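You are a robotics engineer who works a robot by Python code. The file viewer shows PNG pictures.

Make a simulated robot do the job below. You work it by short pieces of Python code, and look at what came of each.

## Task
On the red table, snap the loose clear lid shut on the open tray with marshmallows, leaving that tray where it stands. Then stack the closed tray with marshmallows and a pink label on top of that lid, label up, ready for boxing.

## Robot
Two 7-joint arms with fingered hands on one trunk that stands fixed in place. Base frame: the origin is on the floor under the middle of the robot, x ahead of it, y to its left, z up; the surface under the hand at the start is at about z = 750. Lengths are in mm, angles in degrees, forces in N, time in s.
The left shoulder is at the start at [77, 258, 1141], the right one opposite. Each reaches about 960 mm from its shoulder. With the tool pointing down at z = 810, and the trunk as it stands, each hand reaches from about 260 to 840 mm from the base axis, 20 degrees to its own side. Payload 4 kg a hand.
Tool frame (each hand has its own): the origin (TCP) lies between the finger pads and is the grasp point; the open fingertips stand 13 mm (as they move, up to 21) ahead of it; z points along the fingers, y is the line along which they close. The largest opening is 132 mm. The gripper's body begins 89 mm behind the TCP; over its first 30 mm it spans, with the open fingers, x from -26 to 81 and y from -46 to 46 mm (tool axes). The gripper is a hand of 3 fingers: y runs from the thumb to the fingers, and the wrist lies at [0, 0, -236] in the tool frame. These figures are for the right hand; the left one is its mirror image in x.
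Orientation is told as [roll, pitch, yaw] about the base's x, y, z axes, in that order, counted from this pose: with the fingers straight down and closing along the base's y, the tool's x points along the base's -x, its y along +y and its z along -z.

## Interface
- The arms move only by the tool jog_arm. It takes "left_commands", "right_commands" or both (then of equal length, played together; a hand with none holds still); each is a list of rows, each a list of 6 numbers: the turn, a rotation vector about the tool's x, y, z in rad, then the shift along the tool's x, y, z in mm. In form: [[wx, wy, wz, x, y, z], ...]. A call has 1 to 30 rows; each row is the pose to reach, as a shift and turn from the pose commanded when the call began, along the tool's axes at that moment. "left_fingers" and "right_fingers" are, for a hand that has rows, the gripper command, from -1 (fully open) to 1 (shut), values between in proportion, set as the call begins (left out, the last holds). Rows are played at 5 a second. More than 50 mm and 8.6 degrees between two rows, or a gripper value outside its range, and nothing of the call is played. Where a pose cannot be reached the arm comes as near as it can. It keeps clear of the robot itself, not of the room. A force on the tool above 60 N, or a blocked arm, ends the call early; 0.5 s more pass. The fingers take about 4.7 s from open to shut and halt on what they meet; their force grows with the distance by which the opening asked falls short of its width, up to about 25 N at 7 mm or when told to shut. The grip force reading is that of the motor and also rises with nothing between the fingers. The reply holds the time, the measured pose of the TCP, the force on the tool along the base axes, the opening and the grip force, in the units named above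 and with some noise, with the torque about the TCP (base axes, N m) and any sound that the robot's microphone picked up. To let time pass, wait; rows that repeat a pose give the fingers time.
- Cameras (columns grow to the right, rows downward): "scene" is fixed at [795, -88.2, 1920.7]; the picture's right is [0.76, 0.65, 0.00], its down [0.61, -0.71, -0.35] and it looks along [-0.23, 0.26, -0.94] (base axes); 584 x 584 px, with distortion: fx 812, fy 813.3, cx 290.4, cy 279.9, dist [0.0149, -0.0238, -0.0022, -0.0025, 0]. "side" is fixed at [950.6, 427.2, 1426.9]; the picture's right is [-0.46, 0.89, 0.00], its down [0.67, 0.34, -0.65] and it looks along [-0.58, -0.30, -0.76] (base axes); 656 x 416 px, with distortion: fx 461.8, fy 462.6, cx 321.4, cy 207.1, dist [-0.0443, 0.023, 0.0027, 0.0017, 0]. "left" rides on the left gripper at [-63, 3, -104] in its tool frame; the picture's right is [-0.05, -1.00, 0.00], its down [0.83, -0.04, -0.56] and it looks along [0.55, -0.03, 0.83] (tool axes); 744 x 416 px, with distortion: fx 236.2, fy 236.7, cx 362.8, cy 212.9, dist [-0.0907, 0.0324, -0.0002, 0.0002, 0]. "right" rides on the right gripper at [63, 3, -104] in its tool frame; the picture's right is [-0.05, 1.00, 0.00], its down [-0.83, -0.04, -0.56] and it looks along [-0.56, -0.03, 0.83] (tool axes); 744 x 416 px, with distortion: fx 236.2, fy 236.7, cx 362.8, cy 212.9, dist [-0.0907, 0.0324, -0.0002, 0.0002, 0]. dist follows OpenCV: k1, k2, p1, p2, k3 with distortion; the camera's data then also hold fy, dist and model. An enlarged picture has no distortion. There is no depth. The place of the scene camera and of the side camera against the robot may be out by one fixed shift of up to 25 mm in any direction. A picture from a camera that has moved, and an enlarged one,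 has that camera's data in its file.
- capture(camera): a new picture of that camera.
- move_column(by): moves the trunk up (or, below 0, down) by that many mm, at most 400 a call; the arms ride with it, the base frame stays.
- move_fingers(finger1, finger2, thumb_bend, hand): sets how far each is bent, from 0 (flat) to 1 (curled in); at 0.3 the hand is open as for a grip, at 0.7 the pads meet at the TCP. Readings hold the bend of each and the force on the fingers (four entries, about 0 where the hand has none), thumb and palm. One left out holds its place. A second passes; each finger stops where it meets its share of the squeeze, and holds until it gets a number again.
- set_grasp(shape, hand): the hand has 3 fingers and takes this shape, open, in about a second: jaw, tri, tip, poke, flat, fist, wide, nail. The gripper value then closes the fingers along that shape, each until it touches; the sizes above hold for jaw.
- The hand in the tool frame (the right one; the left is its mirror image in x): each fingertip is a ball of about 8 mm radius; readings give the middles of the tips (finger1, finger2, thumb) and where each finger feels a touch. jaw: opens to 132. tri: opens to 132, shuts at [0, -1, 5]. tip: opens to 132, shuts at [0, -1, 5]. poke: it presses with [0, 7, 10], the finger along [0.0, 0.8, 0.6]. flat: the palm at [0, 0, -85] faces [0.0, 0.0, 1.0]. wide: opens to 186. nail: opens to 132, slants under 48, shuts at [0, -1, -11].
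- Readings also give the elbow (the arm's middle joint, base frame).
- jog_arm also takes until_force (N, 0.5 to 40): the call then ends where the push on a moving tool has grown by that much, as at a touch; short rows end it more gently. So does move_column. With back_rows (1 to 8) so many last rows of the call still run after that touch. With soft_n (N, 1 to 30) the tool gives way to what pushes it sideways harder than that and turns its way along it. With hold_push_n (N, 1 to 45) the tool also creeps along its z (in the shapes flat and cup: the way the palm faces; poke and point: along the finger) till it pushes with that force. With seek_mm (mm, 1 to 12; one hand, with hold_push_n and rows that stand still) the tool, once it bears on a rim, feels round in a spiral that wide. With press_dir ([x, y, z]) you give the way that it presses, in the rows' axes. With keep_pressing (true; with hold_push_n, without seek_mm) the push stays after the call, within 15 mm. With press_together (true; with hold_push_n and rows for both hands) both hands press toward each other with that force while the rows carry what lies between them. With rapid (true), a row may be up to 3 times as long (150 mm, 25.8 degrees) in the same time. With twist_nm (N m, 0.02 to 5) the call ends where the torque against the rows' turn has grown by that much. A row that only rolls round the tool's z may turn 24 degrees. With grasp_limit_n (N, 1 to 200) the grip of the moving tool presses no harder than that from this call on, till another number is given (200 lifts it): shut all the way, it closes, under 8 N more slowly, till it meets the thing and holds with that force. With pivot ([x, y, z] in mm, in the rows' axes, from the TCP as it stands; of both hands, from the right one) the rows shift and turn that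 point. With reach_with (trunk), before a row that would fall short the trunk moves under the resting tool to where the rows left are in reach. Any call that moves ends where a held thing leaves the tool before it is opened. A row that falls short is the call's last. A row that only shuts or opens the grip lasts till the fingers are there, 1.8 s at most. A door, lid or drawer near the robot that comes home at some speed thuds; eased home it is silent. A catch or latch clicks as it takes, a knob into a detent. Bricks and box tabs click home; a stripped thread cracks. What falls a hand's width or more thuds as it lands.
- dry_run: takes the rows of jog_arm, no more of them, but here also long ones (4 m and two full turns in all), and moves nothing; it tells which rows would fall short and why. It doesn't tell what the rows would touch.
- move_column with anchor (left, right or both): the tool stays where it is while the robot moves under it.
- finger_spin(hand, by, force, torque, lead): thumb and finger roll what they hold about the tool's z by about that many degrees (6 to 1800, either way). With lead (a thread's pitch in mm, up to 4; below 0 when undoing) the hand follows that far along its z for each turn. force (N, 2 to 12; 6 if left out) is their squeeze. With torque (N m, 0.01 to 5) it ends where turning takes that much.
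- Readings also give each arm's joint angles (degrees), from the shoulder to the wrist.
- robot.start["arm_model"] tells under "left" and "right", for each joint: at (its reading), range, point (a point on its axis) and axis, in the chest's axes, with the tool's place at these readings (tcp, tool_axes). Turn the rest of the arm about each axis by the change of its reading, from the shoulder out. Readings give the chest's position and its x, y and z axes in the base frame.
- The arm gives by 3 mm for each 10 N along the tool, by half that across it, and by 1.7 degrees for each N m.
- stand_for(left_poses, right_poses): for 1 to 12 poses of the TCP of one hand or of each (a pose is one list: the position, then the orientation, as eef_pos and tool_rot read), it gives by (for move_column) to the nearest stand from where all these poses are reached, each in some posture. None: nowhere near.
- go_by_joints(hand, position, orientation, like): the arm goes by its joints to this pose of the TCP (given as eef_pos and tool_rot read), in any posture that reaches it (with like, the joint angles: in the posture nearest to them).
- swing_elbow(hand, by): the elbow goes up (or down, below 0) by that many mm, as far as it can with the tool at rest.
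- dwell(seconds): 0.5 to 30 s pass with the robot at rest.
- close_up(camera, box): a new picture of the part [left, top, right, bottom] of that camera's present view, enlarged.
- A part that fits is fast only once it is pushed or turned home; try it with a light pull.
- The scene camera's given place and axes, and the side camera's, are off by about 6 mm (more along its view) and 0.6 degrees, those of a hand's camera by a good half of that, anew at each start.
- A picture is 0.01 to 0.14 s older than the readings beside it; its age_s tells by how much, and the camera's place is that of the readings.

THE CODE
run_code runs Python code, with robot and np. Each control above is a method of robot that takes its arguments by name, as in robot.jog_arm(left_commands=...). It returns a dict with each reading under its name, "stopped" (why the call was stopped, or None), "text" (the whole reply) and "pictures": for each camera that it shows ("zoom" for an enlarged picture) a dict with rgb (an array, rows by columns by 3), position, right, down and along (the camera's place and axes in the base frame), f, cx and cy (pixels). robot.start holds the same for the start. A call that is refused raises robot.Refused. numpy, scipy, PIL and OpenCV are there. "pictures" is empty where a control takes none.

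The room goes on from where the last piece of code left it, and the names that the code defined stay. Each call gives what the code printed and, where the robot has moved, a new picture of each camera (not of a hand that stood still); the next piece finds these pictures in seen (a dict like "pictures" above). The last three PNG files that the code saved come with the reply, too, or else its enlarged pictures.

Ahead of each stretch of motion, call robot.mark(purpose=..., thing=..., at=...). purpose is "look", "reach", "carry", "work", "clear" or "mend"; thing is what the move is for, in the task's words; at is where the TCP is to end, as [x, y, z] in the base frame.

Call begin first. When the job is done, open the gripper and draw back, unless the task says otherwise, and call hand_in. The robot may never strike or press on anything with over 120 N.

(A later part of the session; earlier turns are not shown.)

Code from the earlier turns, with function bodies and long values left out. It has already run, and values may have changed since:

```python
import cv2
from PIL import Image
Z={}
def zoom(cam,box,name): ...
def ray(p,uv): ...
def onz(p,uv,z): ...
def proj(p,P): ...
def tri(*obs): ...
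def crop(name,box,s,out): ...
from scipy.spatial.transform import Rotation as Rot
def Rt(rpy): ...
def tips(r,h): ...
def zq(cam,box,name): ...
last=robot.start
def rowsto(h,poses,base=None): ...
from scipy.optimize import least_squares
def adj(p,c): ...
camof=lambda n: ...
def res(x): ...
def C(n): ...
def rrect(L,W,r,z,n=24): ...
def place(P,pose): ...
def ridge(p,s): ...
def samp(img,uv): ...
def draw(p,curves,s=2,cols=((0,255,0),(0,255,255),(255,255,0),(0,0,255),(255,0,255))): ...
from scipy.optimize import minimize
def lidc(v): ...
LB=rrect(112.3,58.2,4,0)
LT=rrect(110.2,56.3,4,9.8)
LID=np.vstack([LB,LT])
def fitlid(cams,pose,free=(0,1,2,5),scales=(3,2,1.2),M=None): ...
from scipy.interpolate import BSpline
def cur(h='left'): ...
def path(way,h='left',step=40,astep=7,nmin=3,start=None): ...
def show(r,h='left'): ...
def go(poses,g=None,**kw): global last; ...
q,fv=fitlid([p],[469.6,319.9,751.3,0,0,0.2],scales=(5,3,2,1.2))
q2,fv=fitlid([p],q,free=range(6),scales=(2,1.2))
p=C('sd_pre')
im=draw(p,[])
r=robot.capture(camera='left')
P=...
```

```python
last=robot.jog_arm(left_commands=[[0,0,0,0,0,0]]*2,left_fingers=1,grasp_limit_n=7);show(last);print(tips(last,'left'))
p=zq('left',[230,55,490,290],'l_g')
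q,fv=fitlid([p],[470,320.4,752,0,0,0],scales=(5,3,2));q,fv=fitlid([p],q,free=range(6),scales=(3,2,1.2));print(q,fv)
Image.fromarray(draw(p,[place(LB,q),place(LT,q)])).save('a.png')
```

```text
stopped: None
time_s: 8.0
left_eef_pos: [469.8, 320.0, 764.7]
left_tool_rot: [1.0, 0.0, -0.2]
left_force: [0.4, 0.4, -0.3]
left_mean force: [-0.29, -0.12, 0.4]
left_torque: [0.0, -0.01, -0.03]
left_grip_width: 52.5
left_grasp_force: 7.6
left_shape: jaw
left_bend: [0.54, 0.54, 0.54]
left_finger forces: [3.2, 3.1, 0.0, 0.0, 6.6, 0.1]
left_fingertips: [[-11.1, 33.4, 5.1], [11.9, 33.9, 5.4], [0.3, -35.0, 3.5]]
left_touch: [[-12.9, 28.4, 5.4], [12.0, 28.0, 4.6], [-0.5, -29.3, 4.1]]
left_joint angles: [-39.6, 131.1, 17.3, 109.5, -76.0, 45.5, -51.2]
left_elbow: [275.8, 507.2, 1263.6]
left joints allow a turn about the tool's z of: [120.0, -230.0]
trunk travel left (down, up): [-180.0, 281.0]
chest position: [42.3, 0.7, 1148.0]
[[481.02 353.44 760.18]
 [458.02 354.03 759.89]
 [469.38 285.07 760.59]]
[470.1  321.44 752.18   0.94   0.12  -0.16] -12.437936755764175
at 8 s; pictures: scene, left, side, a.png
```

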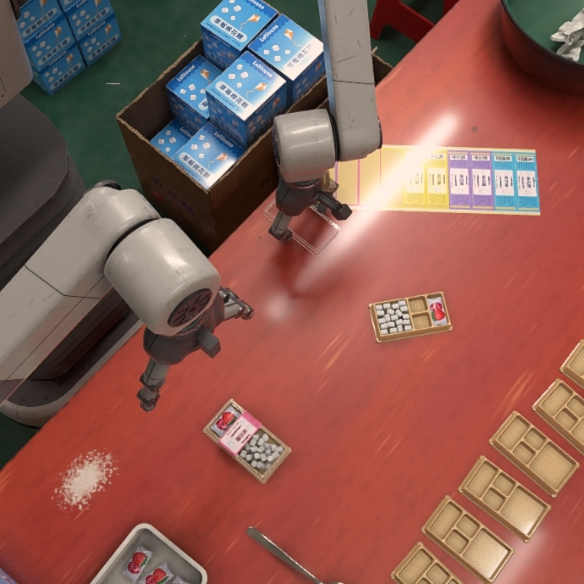

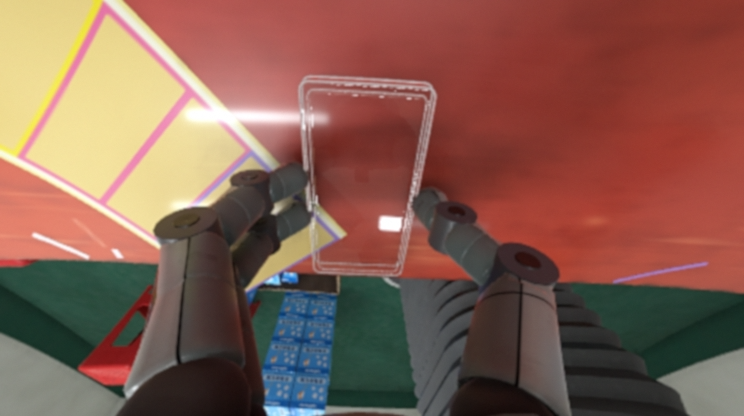

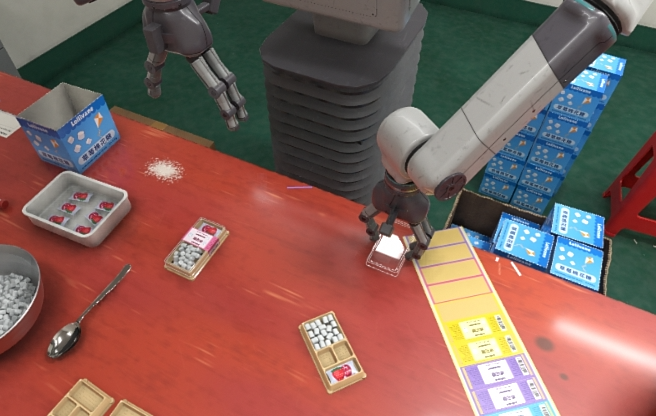

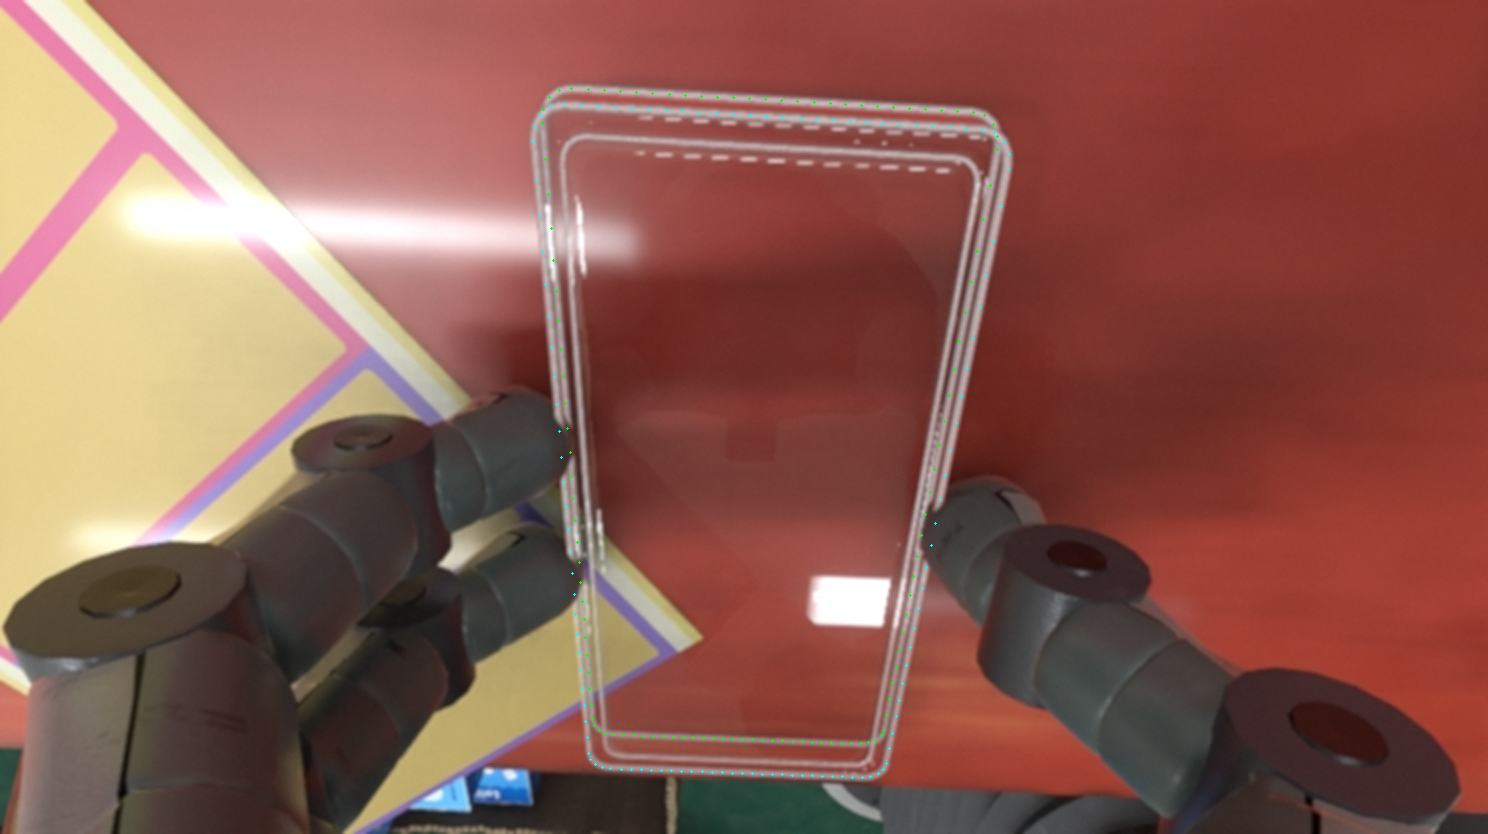

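```python
qg=q.copy(); tcp_g=cur()
robot.mark(purpose='carry',thing='loose clear lid',at=[696.6,309,777])
P=path([[469.8,320,825,1,0,0],[696.6,309,835,1,0,51.3],[696.6,309,793,1,0,51.3]],step=32,astep=6.5)
P=np.vstack([[469.8,320,770,1,0,-.2],P]);print(P)
print(robot.dry_run(left_commands=rowsto('left',P))['text'])
go(P)
p=zq('left',[230,55,490,290],'l_h');Image.fromarray(draw(p,[])).save('a.png')
zq('scene',[360,260,460,360],'sc_h');zq('side',[285,295,380,398],'sd_h')
Image.fromarray(draw(C('sc_h'),[])).save('b.png');Image.fromarray(draw(C('sd_h'),[])).save('c.png')
```

```text
[[469.8  320.   770.     1.     0.    -0.2 ]
 [471.75 319.91 779.57   1.     0.     0.29]
 [481.07 319.45 797.22   1.     0.     2.45]
 [499.88 318.54 812.14   1.     0.     6.76]
 [524.17 317.36 821.69   1.     0.    12.28]
 [550.37 316.09 827.06   1.     0.    18.22]
 [577.52 314.78 829.71   1.     0.    24.36]
 [604.69 313.46 830.53   1.     0.    30.51]
 [630.95 312.18 829.7    1.     0.    36.45]
 [655.39 311.   826.56   1.     0.    41.98]
 [677.09 309.95 819.75   1.     0.    46.89]
 [692.51 309.2  807.25   1.     0.    50.38]
 [696.6  309.   793.     1.     0.    51.3 ]]
left hand would fall short: row 13 (row 13: joint 1, 2 at its end (1 is at the shoulder); short by 6.0 mm and 0.0 degrees; another posture of the arm reaches the last pose; with reach_with the robot looks for a place from which the rows are in reach)
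left fingertips at the last pose, as now bent (base frame): [[677.0, 340.0, 788.0], [662.0, 321.0, 788.0], [724.0, 288.0, 788.0]]
stopped: None
time_s: 11.1
left_eef_pos: [694.6, 309.6, 798.6]
left_tool_rot: [0.9, 0.0, 50.9]
left_force: [1.0, -0.4, 0.1]
left_torque: [0.0, -0.01, 0.04]
left_grip_width: 52.5
left_grasp_force: 6.6
left_shape: jaw
left_bend: [0.54, 0.54, 0.54]
left_finger forces: [3.2, 3.2, 0.0, 0.0, 6.4, 0.1]
left_fingertips: [[-11.1, 33.4, 5.1], [11.9, 33.9, 5.4], [0.3, -35.0, 3.5]]
left_touch: [[-12.9, 28.1, 5.6], [11.7, 28.3, 5.1], [-0.3, -28.5, 4.2]]
left_joint angles: [-65.7, 146.2, 45.0, 59.7, -59.9, 65.2, -24.3]
left_elbow: [367.7, 429.0, 1183.1]
left hand out of reach, approached as far as the arm can: row 13 (row 13: joint 1, 2 at its end (1 is at the shoulder); short by 6.0 mm and 0.0 degrees)
left joints allow a turn about the tool's z of: [140.0, -190.0]
trunk travel left (down, up): [-180.0, 281.0]
chest position: [42.8, 0.4, 1148.2]
at 11 s; pictures: scene, left, side, a.png, b.png, c.png
```

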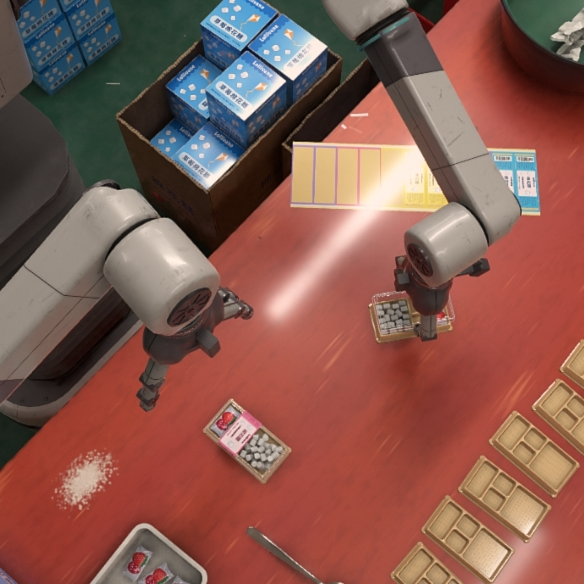

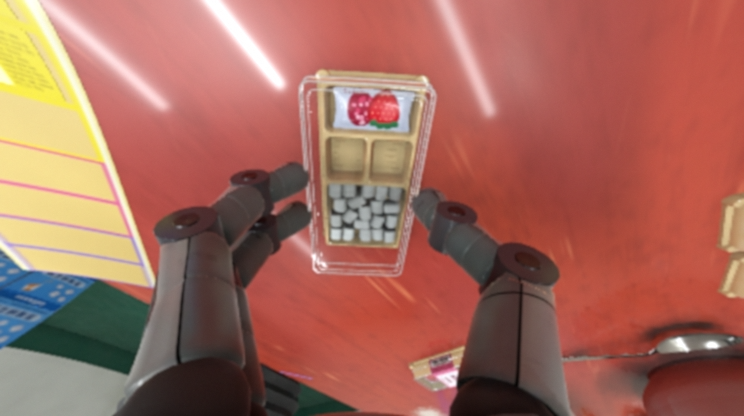

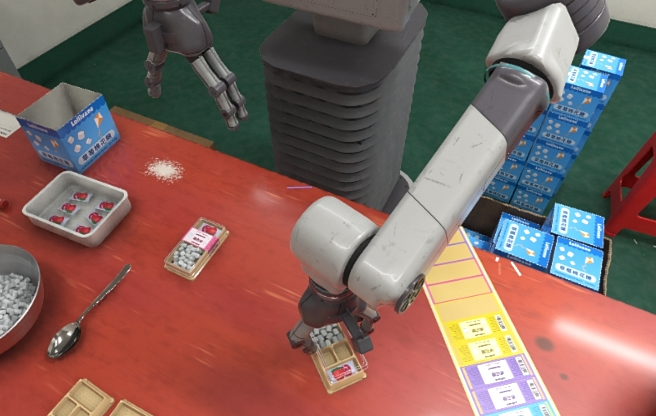

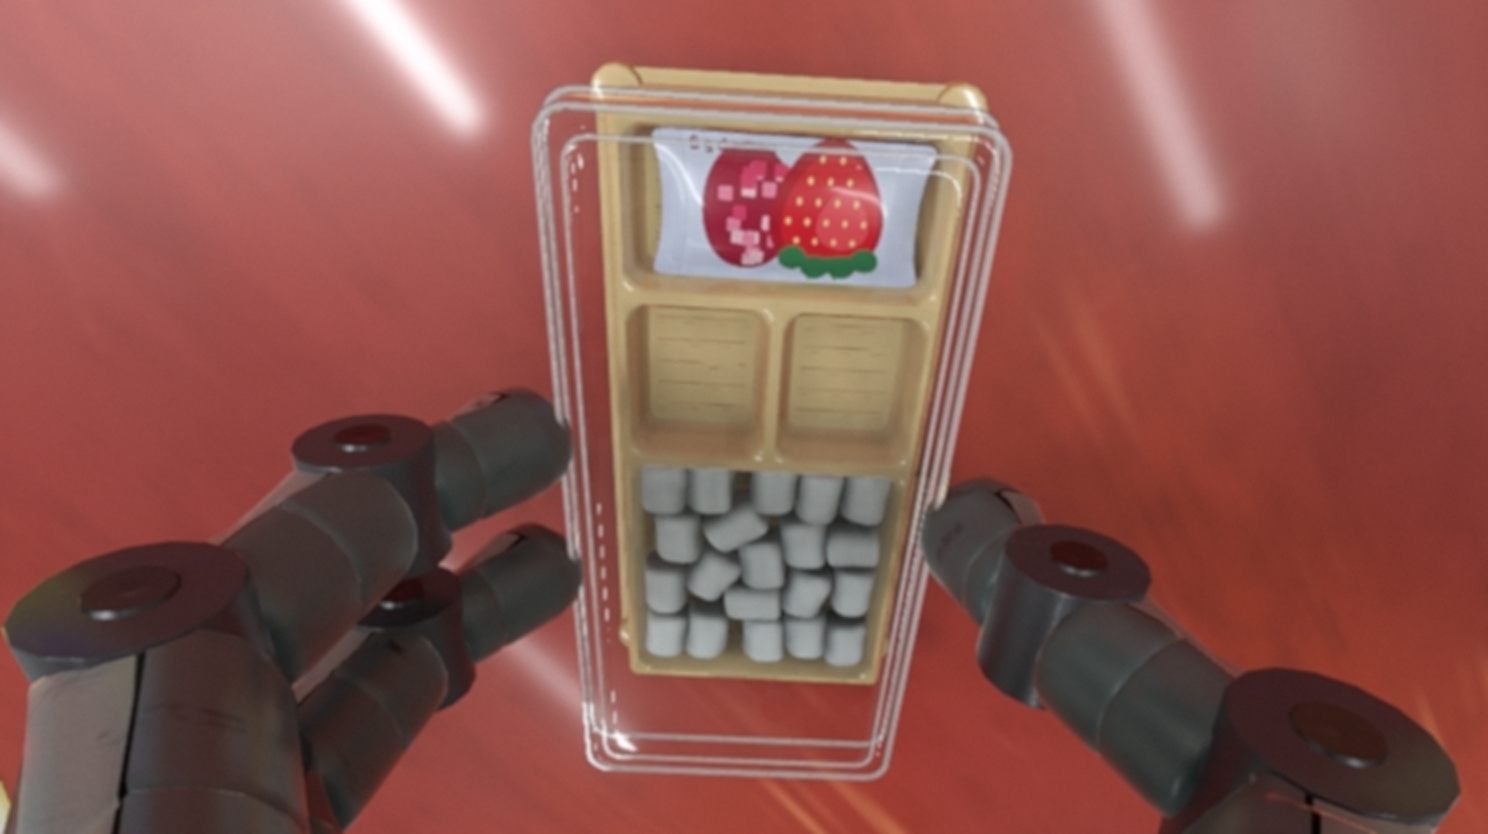

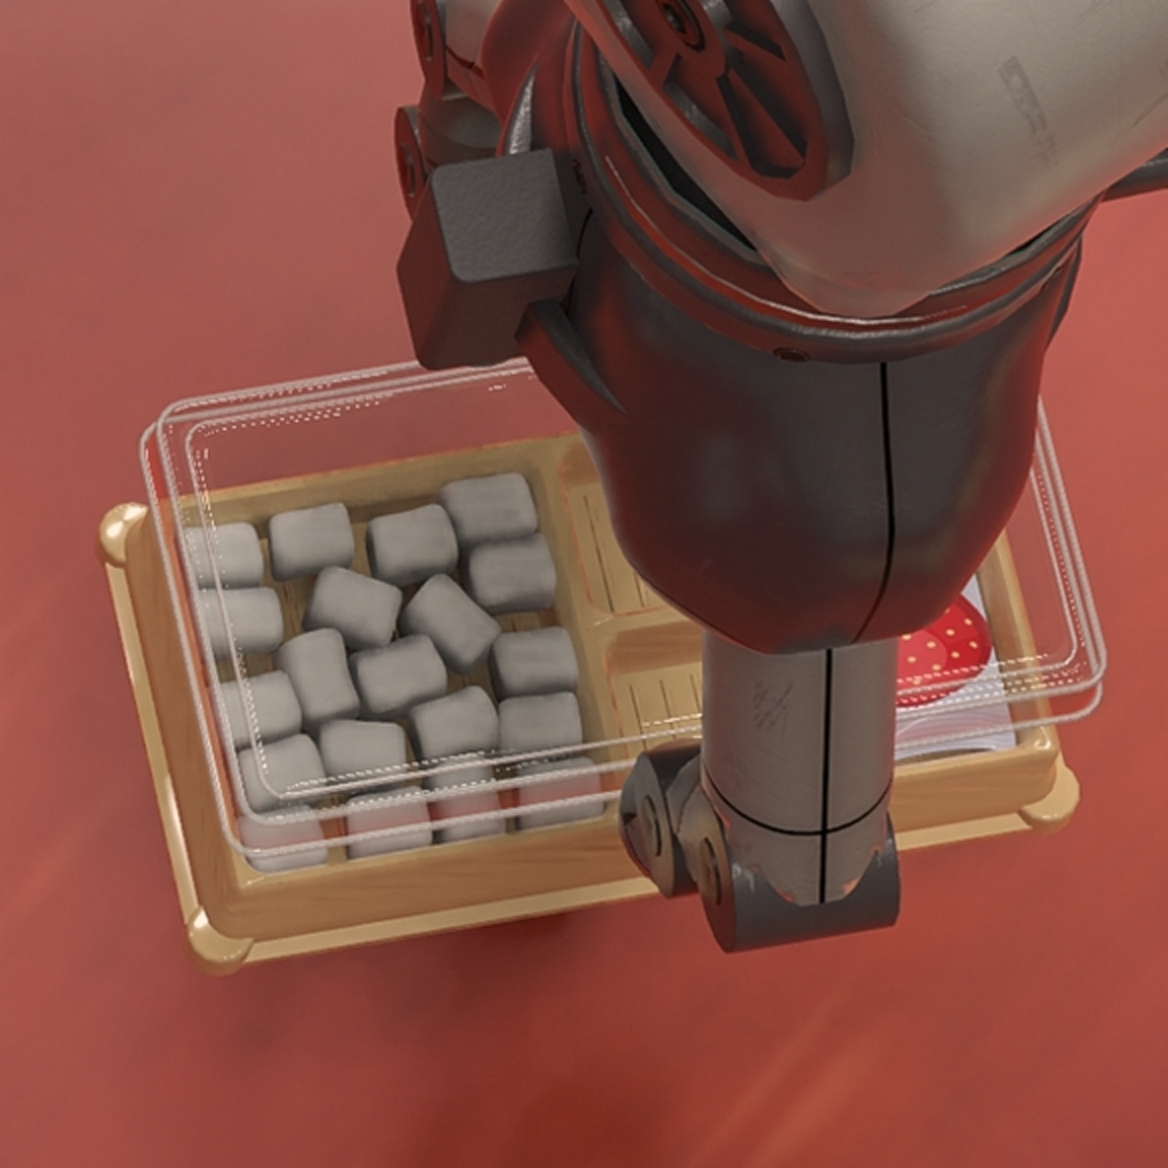

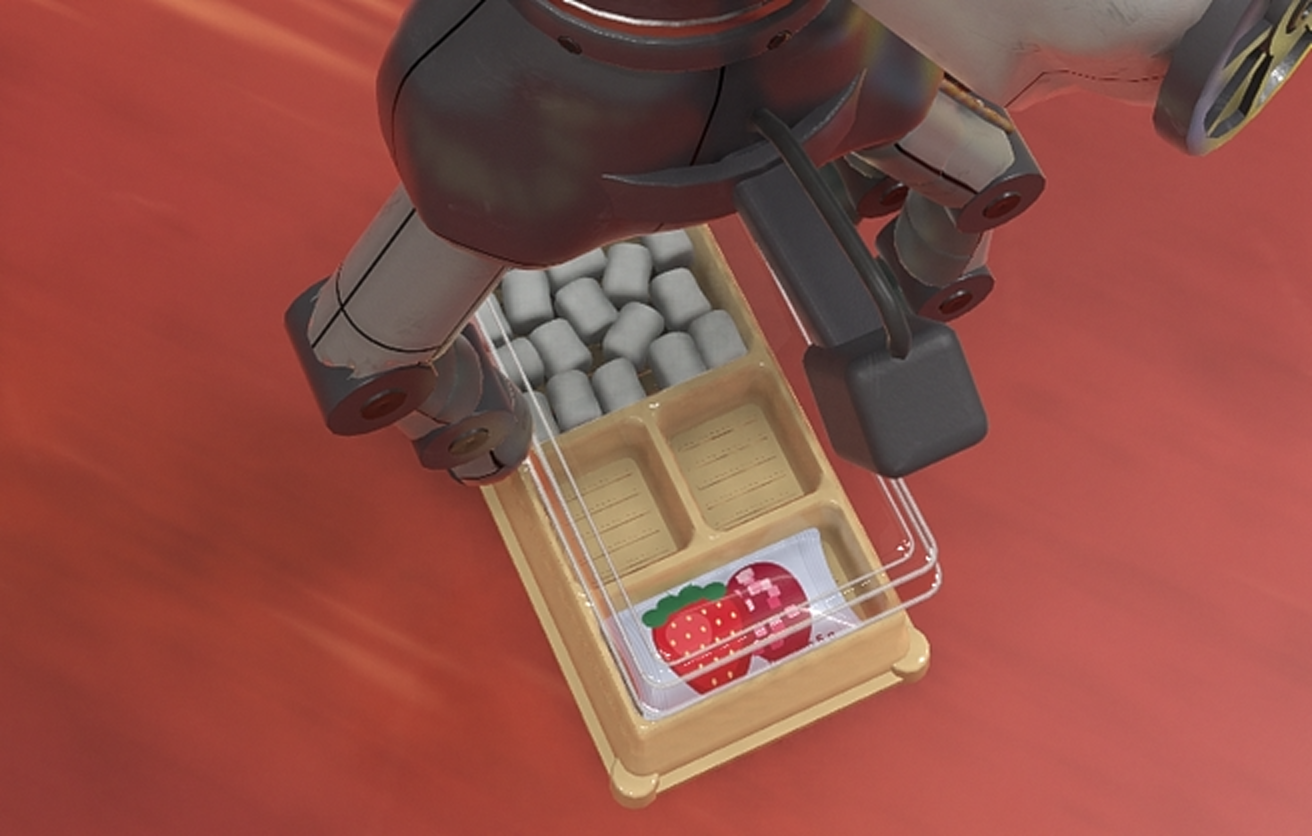

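```python
AM=robot.start['arm_model']['left']; RG=np.array(AM['range'])
def fk(q,cp,cA):
    R=np.eye(3);t=np.zeros(3);pts=[]
    for i in range(7):
        p_=np.array(AM['point'][i]);a=np.array(AM['axis'][i]);pts.append(R@p_+t)
        Ri=Rot.from_rotvec(a/np.linalg.norm(a)*np.radians(q[i]-AM['at'][i])).as_matrix()
        t=R@(p_-Ri@p_)+t;R=R@Ri
    A=np.array(cA).T
    return A@(R@np.array(AM['tcp'])+t)+cp,A@R@np.array(AM['tool_axes']).T,np.array(pts)@A.T+cp
cp=np.array(last['chest position']);cA=last['chest axes'];qn=np.array(last['left_joint angles'])
print(fk(qn,cp,cA)[0],cur(),cA)
def ikm(pose,q0,dz=0):
    R=Rt(pose[3:]);c=cp+[0,0,dz]
    def eq(v):
        P,Rr,_=fk(v[:7],c,cA);return np.r_[(P-pose[:3])/10,Rot.from_matrix(R.T@Rr).as_rotvec()*30]
    o=minimize(lambda v:-v[7],np.r_[q0,0],method='SLSQP',constraints=[dict(type='eq',fun=eq),dict(type='ineq',fun=lambda v:np.r_[v[:7]-RG[:,0]-v[7],RG[:,1]-v[:7]-v[7],(v[1]-100) if q0[1]>90 else (80-v[1])])],options=dict(maxiter=150))
    return o.x.round(0),np.abs(eq(o.x)).max().round(2),fk(o.x[:7],c,cA)[2][3].round(0)
for pose in ([696.6,309,770,0,0,51],[635.8,9.7,768,0,0,1],[635.8,9.7,830,0,0,1]):
    for dz in (0,-50,-100,-150): print(pose,dz,*ikm(np.array(pose,float),qn,dz))
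    for dz in (0,-100): print('  other',dz,*ikm(np.array(pose,float),np.array([95,30,-70,80,-85,90,-30.]),dz),*ikm(np.array(pose,float),np.array([95,30,70,80,-85,90,-30.]),dz))
print(robot.dry_run(left_commands=rowsto('left',[[692,308,830,0,0,50],[635,10,830,0,0,0],[635,10,768,0,0,0]]),right_commands=rowsto('right',[[520,-260,1030,0,0,0]]*3))['text'])
print(robot.dry_run(left_commands=rowsto('left',[[696.6,309,772,0,0,51]]))['text'])
```

```text
[690.14 307.24 801.65] [694.6 309.6 798.6   0.9   0.   50.9] [[0.9785, -0.0002, -0.2061], [0.0, 1.0, -0.0011], [0.2061, 0.0011, 0.9785]]
[696.6, 309, 770, 0, 0, 51] 0 [-68. 149.  40.  57. -54.  61. -27.  -2.] 0.0 [ 378.  415. 1173.]
[696.6, 309, 770, 0, 0, 51] -50 [-65. 146.  46.  59. -60.  67. -25.   1.] 0.0 [ 368.  429. 1140.]
[696.6, 309, 770, 0, 0, 51] -100 [-62. 143.  52.  60. -64.  73. -24.   4.] 0.0 [ 359.  439. 1102.]
[696.6, 309, 770, 0, 0, 51] -150 [-61. 142.  58.  60. -68.  80. -23.   5.] 0.0 [ 353.  446. 1061.]
  other 0 [  97.   38. -105.   55.  -82.   73.  -23.   42.] 0.0 [ 363.  441. 1110.] [  97.   38. -105.   55.  -82.   73.  -23.   42.] 0.0 [ 363.  441. 1110.]
  other -100 [ 110.   40. -111.   60.  -76.   79.  -22.   36.] 0.0 [ 356.  451. 1068.] [ 110.   40. -111.   60.  -76.   79.  -22.   36.] 0.0 [ 356.  451. 1068.]
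[635.8, 9.7, 768, 0, 0, 1] 0 [-87. 168.  82.  58. -92.  77. -42. -21.] 0.0 [ 412.  297. 1087.]
[635.8, 9.7, 768, 0, 0, 1] -50 [-85. 166.  88.  61. -94.  83. -41. -19.] 0.0 [ 412.  306. 1049.]
[635.8, 9.7, 768, 0, 0, 1] -100 [-82. 166.  91.  63. -93.  88. -41. -19.] 0.0 [ 414.  310. 1019.]
[635.8, 9.7, 768, 0, 0, 1] -150 [-77. 166.  90.  63. -89.  91. -41. -19.] 0.0 [414. 311. 999.]
  other 0 [ 91.  12. -93.  58. -96.  80. -42.  35.] 0.0 [ 409.  299. 1075.] [  94.    1.   77.  302.  -90.  -75.  148. -158.] 0.0 [ 414.  295. 1102.]
  other -100 [ 108.   13. -107.   63.  -77.   79.  -41.   36.] 0.0 [ 414.  304. 1069.] [141. -35. 184.  70. 201. -55. 109. -37.] 0.0 [ 312.   60. 1192.]
[635.8, 9.7, 830, 0, 0, 1] 0 [-85. 166.  90.  62. -95.  85. -41. -19.] 0.0 [ 412.  308. 1101.]
[635.8, 9.7, 830, 0, 0, 1] -50 [-81. 166.  90.  63. -92.  89. -41. -19.] 0.0 [ 414.  311. 1076.]
[635.8, 9.7, 830, 0, 0, 1] -100 [-76. 166.  90.  63. -88.  91. -41. -19.] 0.0 [ 414.  311. 1057.]
[635.8, 9.7, 830, 0, 0, 1] -150 [-71. 166.  89.  62. -84.  94. -41. -19.] 0.0 [ 412.  308. 1036.]
  other 0 [ 102.   13. -103.   62.  -84.   79.  -41.   36.] 0.0 [ 415.  304. 1135.] [136. -35. 183.  69. 200. -52. 110. -36.] 0.0 [ 323.   60. 1272.]
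  other -100 [ 117.   12. -112.   64.  -68.   80.  -43.   35.] 0.0 [ 407.  301. 1118.] [ 104.  -51.  -91.  297.  -90.   93.  260. -153.] 0.0 [ 264.  -29. 1048.]
left hand would fall short: row 2, 3 (row 2: joint 1, 2 at its end (1 is at the shoulder); short by 228.0 mm and 38.0 degrees; the last pose is in reach with the trunk moved by 50.0 mm; with reach_with the robot looks for a place from which the rows are in reach)
left fingertips at the last pose, as now bent (base frame): [[646.0, 44.0, 762.0], [622.0, 44.0, 762.0], [635.0, -25.0, 763.0]]
right fingertips at the last pose, as now bent (base frame): [[506.0, -187.0, 1026.0], [530.0, -187.0, 1026.0], [518.0, -336.0, 1027.0]]
left hand would fall short: row 1 (row 1: joint 1, 2 at its end (1 is at the shoulder); short by 19.0 mm and 0.0 degrees; another posture of the arm reaches the last pose; with reach_with the robot looks for a place from which the rows are in reach)
left fingertips at the last pose, as now bent (base frame): [[677.0, 340.0, 767.0], [662.0, 321.0, 767.0], [723.0, 287.0, 768.0]]
at 11 s; pictures: scene, side
```

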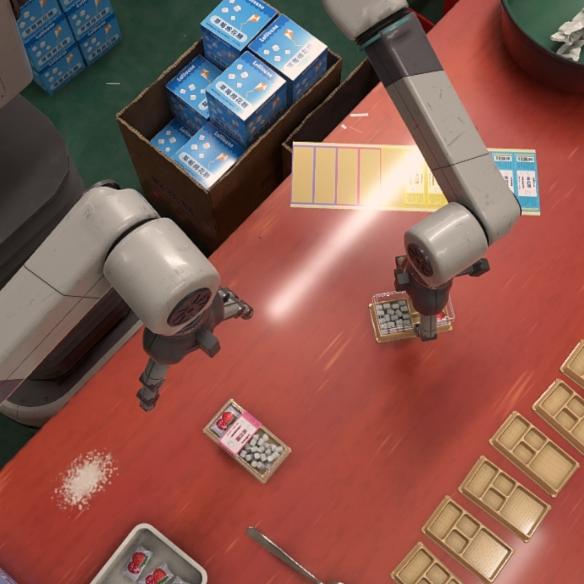

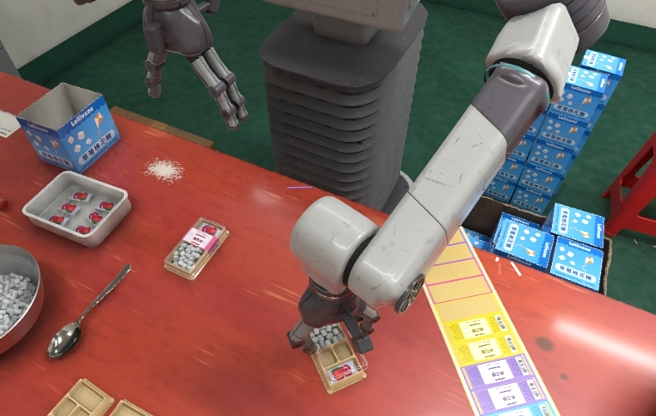

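```python
robot.mark(purpose='carry',thing='loose clear lid',at=[696.6,309,777])
last=robot.move_column(by=-110,anchor='left');print(last['text'])
print(robot.dry_run(left_commands=rowsto('left',[[696.6,309,790,1,0,51],[696.6,309,765,1,0,51]]))['text'])
p=zq('left',[230,55,490,290],'l_h');Image.fromarray(draw(p,[])).save('a.png')
zq('scene',[360,260,460,360],'sc_h');zq('side',[285,295,380,398],'sd_h')
```

```text
time_s: 13.4
left_eef_pos: [693.6, 311.6, 800.8]
left_tool_rot: [0.9, -0.1, 50.9]
left_force: [0.0, 0.6, -0.4]
left_torque: [-0.03, 0.01, -0.02]
left_grip_width: 52.5
left_grasp_force: 6.9
left_shape: jaw
left_bend: [0.54, 0.54, 0.54]
left_finger forces: [3.3, 3.2, 0.0, 0.0, 6.5, 0.0]
left_fingertips: [[-11.1, 33.4, 5.1], [11.9, 33.9, 5.4], [0.3, -35.0, 3.5]]
left_touch: [[-12.2, 27.9, 4.4], [10.6, 27.8, 4.9], [0.4, -28.6, 4.0]]
left_joint angles: [-37.3, 135.6, 47.2, 78.3, -64.9, 76.4, -16.5]
left_elbow: [368.8, 478.1, 1118.2]
right_eef_pos: [564.4, 20.0, 920.7]
right_tool_rot: [0.0, -0.1, 0.2]
right_force: [0.2, 0.4, -0.2]
right_torque: [0.02, -0.01, 0.01]
right_grip_width: 131.9
right_grasp_force: 0.1
right_shape: jaw
right_bend: [0.3, 0.3, 0.3]
right_finger forces: [0.1, 0.0, 0.0, 0.0, 0.0, 0.0]
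right_fingertips: [[12.1, 73.9, 5.1], [-12.0, 74.0, 4.7], [-0.1, -75.4, 4.3]]
right_joint angles: [108.5, 15.0, -63.7, 106.6, 93.4, -115.4, 1.4]
right_elbow: [470.1, -319.8, 1000.8]
trunk travel left (down, up): [-70.0, 391.0]
chest position: [103.0, 1.1, 1021.2]
chest axes: [[0.9241, -0.0004, -0.3822], [-0.0001, 1.0, -0.0012], [0.3822, 0.0011, 0.9241]]
every row is in reach
left fingertips at the last pose, as now bent (base frame): [[678.0, 338.0, 758.0], [663.0, 320.0, 758.0], [724.0, 286.0, 758.0]]
at 13 s; pictures: scene, right, side, a.png
```

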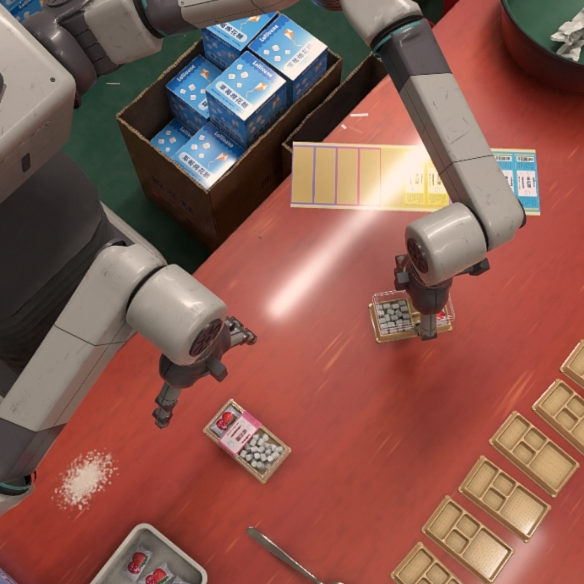

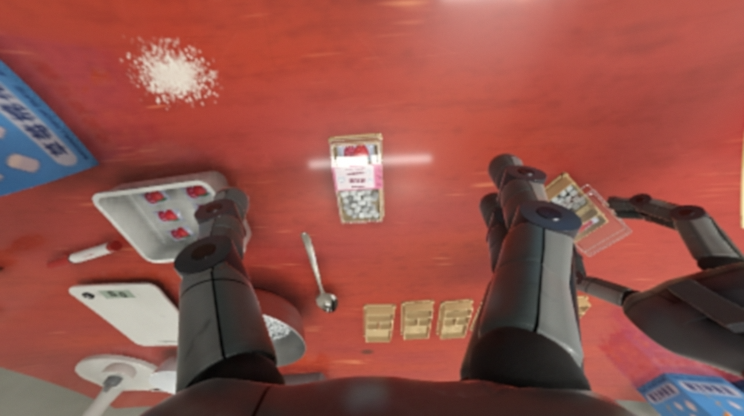

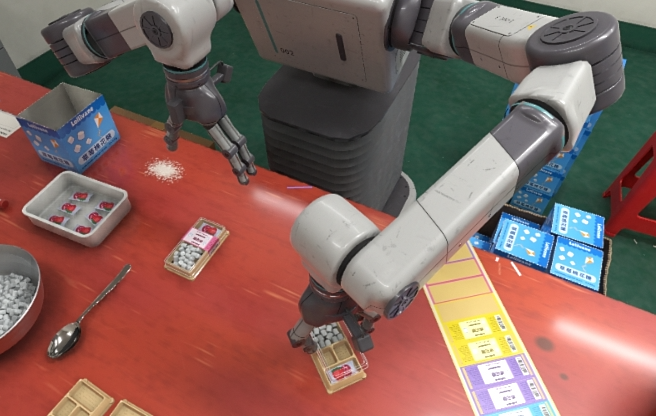

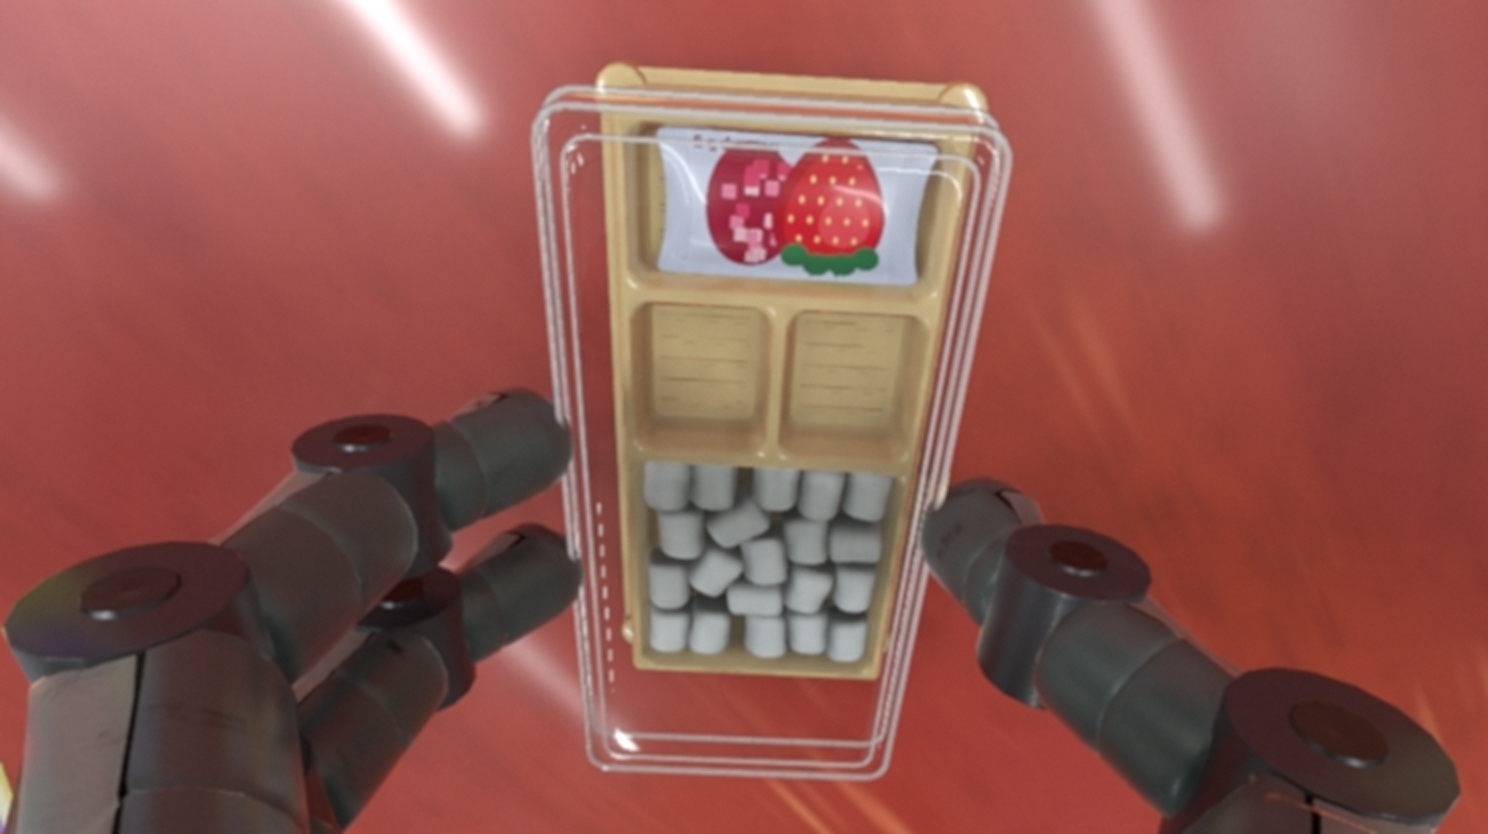

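```python
def lidfixed(a,b,init,zs=(-2,0,2)):
    cams=[C(a),C(b)]
    c=[fitlid(cams,np.array(init)+[0,0,dz,0,0,0]) for dz in zs];q,f=min(c,key=lambda a:a[1])
    q6,f6=fitlid(cams,q,free=range(6),scales=(2,1.2));print('fixed 4dof',q,f,'6dof',q6,f6);return q,q6
qf,qf6=lidfixed('sc_h','sd_h',[693.6,311.6,787.4,0,0,50.9])
p=Z['l_h']
qh,fv=fitlid([p],[692.7,312.6,788.3,.9,0,50.9],free=range(6),scales=(3,2,1.2));print('hand lid',qh,fv)
# tray features: feet and rim corners
FT=np.array([[54.8,27.8,-15],[54.8,-27.8,-15],[-53.4,26.5,0],[-53.4,-26.5,0],[-54.8,27.8,-15]])
uv=np.array([[621,86],[963,106],[633,668],[879,679],[636,632]])/2-.25
# inner junction points, from the fixed cameras
J=[tri((C('sc_open'),a),(C('sd_open'),b))[0] for a,b in [((298,284),(325,185)),((403.5,267),(356,257))]]
po=np.array([696.6,309.0,769.6,0,0,51.4]);Ro=Rot.from_euler('z',51.4,degrees=True).as_matrix()
print((np.array(J)-po[:3])@Ro)
def fittray(p,FT,uv,tilt):
    def rr(v): return (proj(p,place(FT,[v[0],v[1],v[2],tilt[0],tilt[1],v[3]]))-uv).ravel()
    s=least_squares(rr,[696.6,309,769.6,51.4]);print('hand tray',s.x,s.fun);return np.r_[s.x[:3],tilt,s.x[3]]
th=fittray(p,FT,uv,[.8,.05])
print('lid-tray hand',(qh[:3]-th[:3])@Rot.from_euler('xyz',th[3:],degrees=True).as_matrix(),qh[5]-th[5])
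print('lid-tray fixed',(qf6[:3]-po[:3])@Ro,qf6[5]-po[5])
TR=rrect(107,53.2,1.5,0)
Image.fromarray(draw(p,[place(TR,th),place(LID,qh)])).save('a.png')
Image.fromarray(draw(C('sc_h'),[place(TR,po),place(LID,qf6)])).save('b.png')
```

```text
fixed 4dof [694.41 311.22 788.9    0.     0.    51.  ] -14.403284429490483 6dof [694.46 311.13 789.08  -0.56   0.21  51.04] -14.470181052421172
hand lid [693.67 311.43 785.57   0.9    2.83  51.45] -8.38697548806692
[[-0.87  0.45  1.5 ]
 [26.69 -0.57  2.3 ]]
hand tray [696.09 308.25 770.21  50.82] [-1.57 -0.05  1.36  0.62  0.74  0.23 -1.01 -0.27  0.61 -0.78]
lid-tray hand [ 0.92  4.1  15.3 ] 0.628384244498811
lid-tray fixed [ 0.33  3.01 19.48] -0.363598365399902
at 13 s; pictures: a.png, b.png
```

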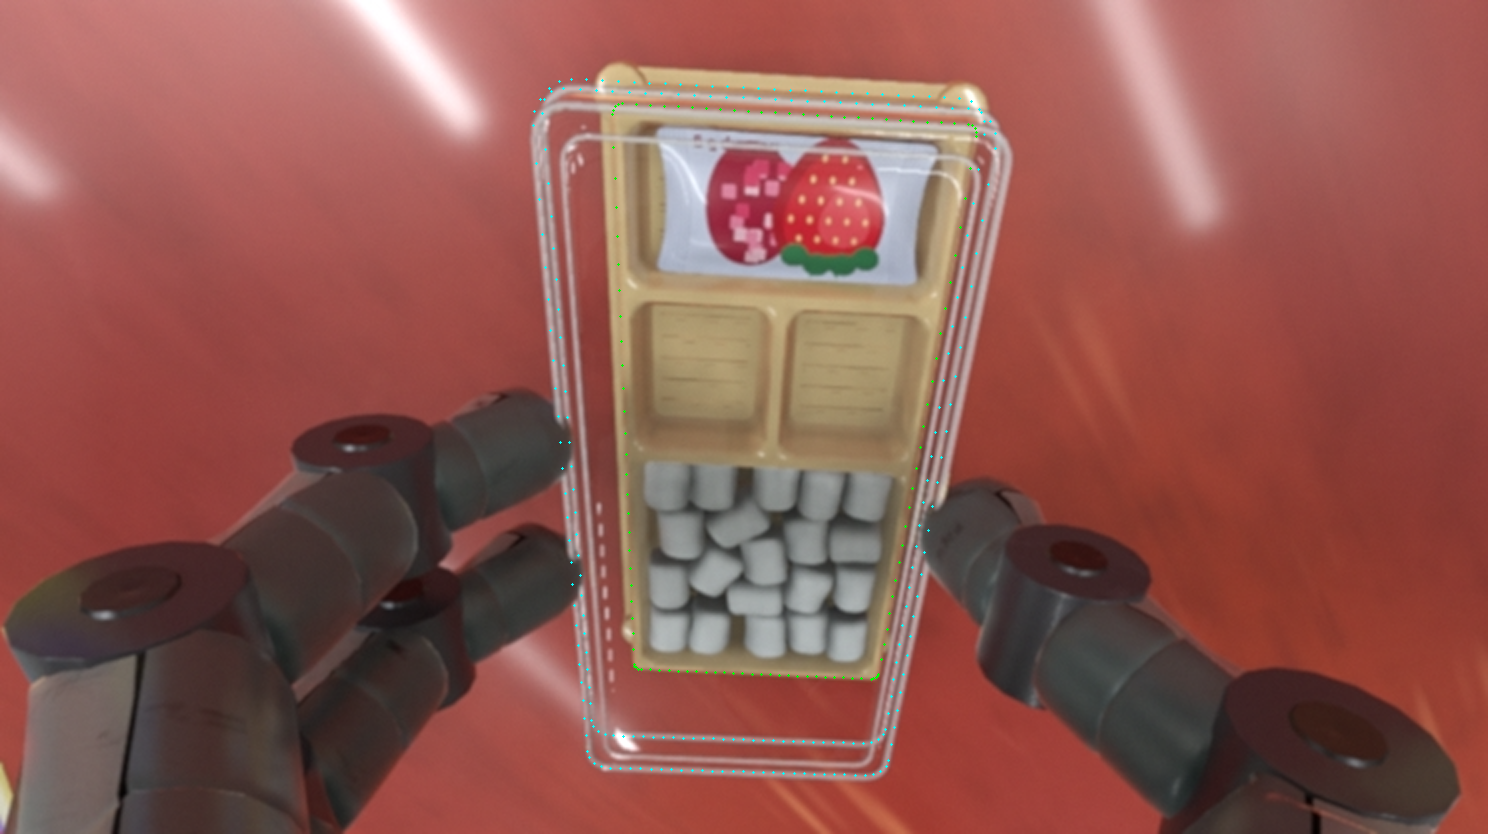

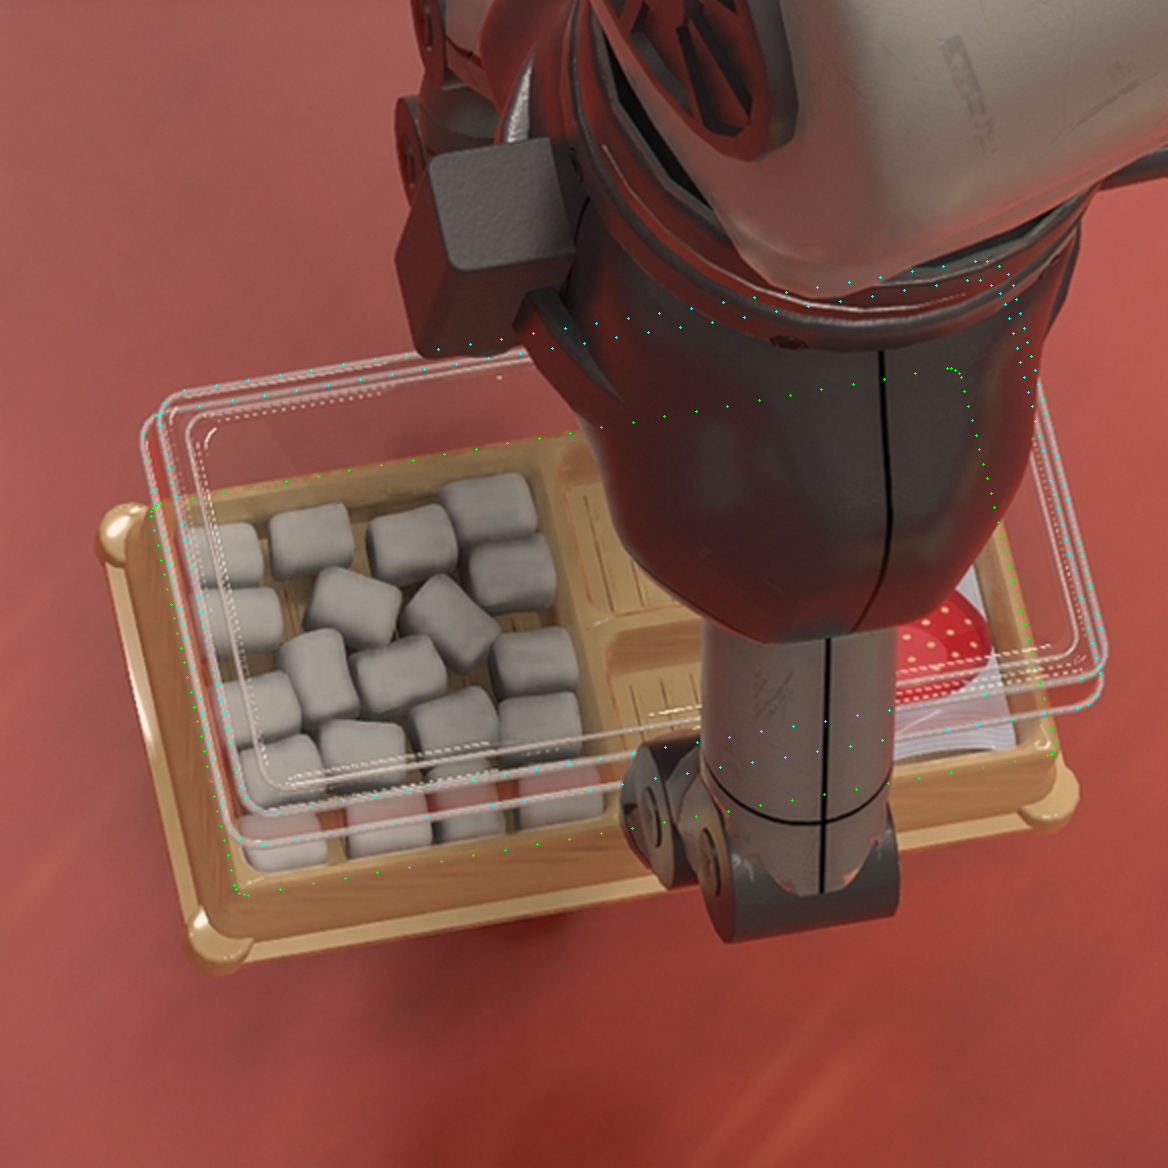

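```python
def camR(p): return np.stack([p['right'],p['down'],p['along']],1)
def transfer(q,pa,pb):
    M=camR(pb)@camR(pa).T
    return np.r_[M@(q[:3]-pa['position'])+pb['position'],Rot.from_matrix(M@Rot.from_euler('xyz',q[3:],degrees=True).as_matrix()).as_euler('xyz',degrees=True)]
qh=transfer(qg,Z['l_g'],Z['l_h']);print(qh)
for tilt in ([.8,.05],[.3,0]):
    th=fittray(Z['l_h'],FT+[[0,0,0],[0,0,0],[0,0,.7],[0,0,.7],[0,0,0]],uv,tilt)
    print('lid-tray hand',(qh[:3]-th[:3])@Rot.from_euler('xyz',th[3:],degrees=True).as_matrix(),qh[5]-th[5])
```

```text
[693.35 310.35 787.29   1.    -0.14  50.89]
hand tray [696.08 308.25 769.75  50.82] [-1.34 -0.11  1.05  0.54  0.67  0.6  -0.94  0.1   0.73 -1.39]
lid-tray hand [-0.11  3.69 17.49] 0.06330056982075405
hand tray [695.98 308.31 769.83  50.9 ] [-1.48 -0.01  1.12  0.49  0.6   0.37 -1.    0.47  0.96 -1.6 ]
lid-tray hand [-0.08  3.42 17.44] -0.010571083629677958
at 13 s; pictures: none, as the robot has not moved
```

```python
c=cur();t=c+[2.52,-2.14,-14,0.1,0,0.2]
go([c+(t-c)*np.array([a,a,b,a,a,a]) for a,b in ((.5,.3),(.9,.7),(1,1))])
p=zq('left',[230,55,490,290],'l_h');zq('scene',[360,260,460,360],'sc_h');zq('side',[285,295,380,398],'sd_h')
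qf,qf6=lidfixed('sc_h','sd_h',[696.8,309,774.8,0,0,51.2],zs=(-1,0,1))
print('lid-tray fixed',(qf6[:3]-po[:3])@Ro,qf6[5]-po[5])
qh=transfer(qg,Z['l_g'],Z['l_h']);print('lid-tray hand',(qh[:3]-th[:3])@Rot.from_euler('xyz',th[3:],degrees=True).as_matrix(),qh[5]-th[5])
Image.fromarray(draw(p,[place(TR,th),place(FT,th)])).save('a.png')
Image.fromarray(draw(C('sc_h'),[place(LID,qf6)])).save('b.png');Image.fromarray(draw(C('sd_h'),[place(LID,qf6)])).save('c.png')
```

```text
stopped: None
time_s: 14.4
left_eef_pos: [697.7, 308.1, 784.6]
left_tool_rot: [1.0, -0.1, 50.9]
left_force: [0.2, 0.2, 1.0]
left_torque: [0.03, 0.01, 0.03]
left_grip_width: 52.5
left_grasp_force: 7.3
left_shape: jaw
left_bend: [0.54, 0.54, 0.54]
left_finger forces: [3.3, 3.2, 0.0, 0.0, 6.4, 0.0]
left_fingertips: [[-11.1, 33.4, 5.1], [11.9, 33.9, 5.4], [0.3, -35.0, 3.5]]
left_touch: [[-12.0, 27.5, 5.5], [10.7, 28.0, 4.9], [-0.4, -29.7, 4.5]]
left_joint angles: [-38.7, 136.3, 46.8, 77.8, -64.9, 74.9, -16.4]
left_elbow: [370.7, 476.4, 1114.8]
left joints allow a turn about the tool's z of: [150.0, -190.0]
trunk travel left (down, up): [-70.0, 391.0]
chest position: [103.5, 1.8, 1019.4]
fixed 4dof [697.55 308.81 772.94   0.     0.    51.01] -15.735414839815721 6dof [697.55 308.8  772.93  -0.3   -0.    50.98] -15.772502213677
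lid-tray fixed [ 0.44 -0.86  3.33] -0.41769223407528955
lid-tray hand [ 1.03 -0.48  2.1 ] 0.012879586968388423
at 14 s; pictures: scene, left, side, a.png, b.png, c.png
```

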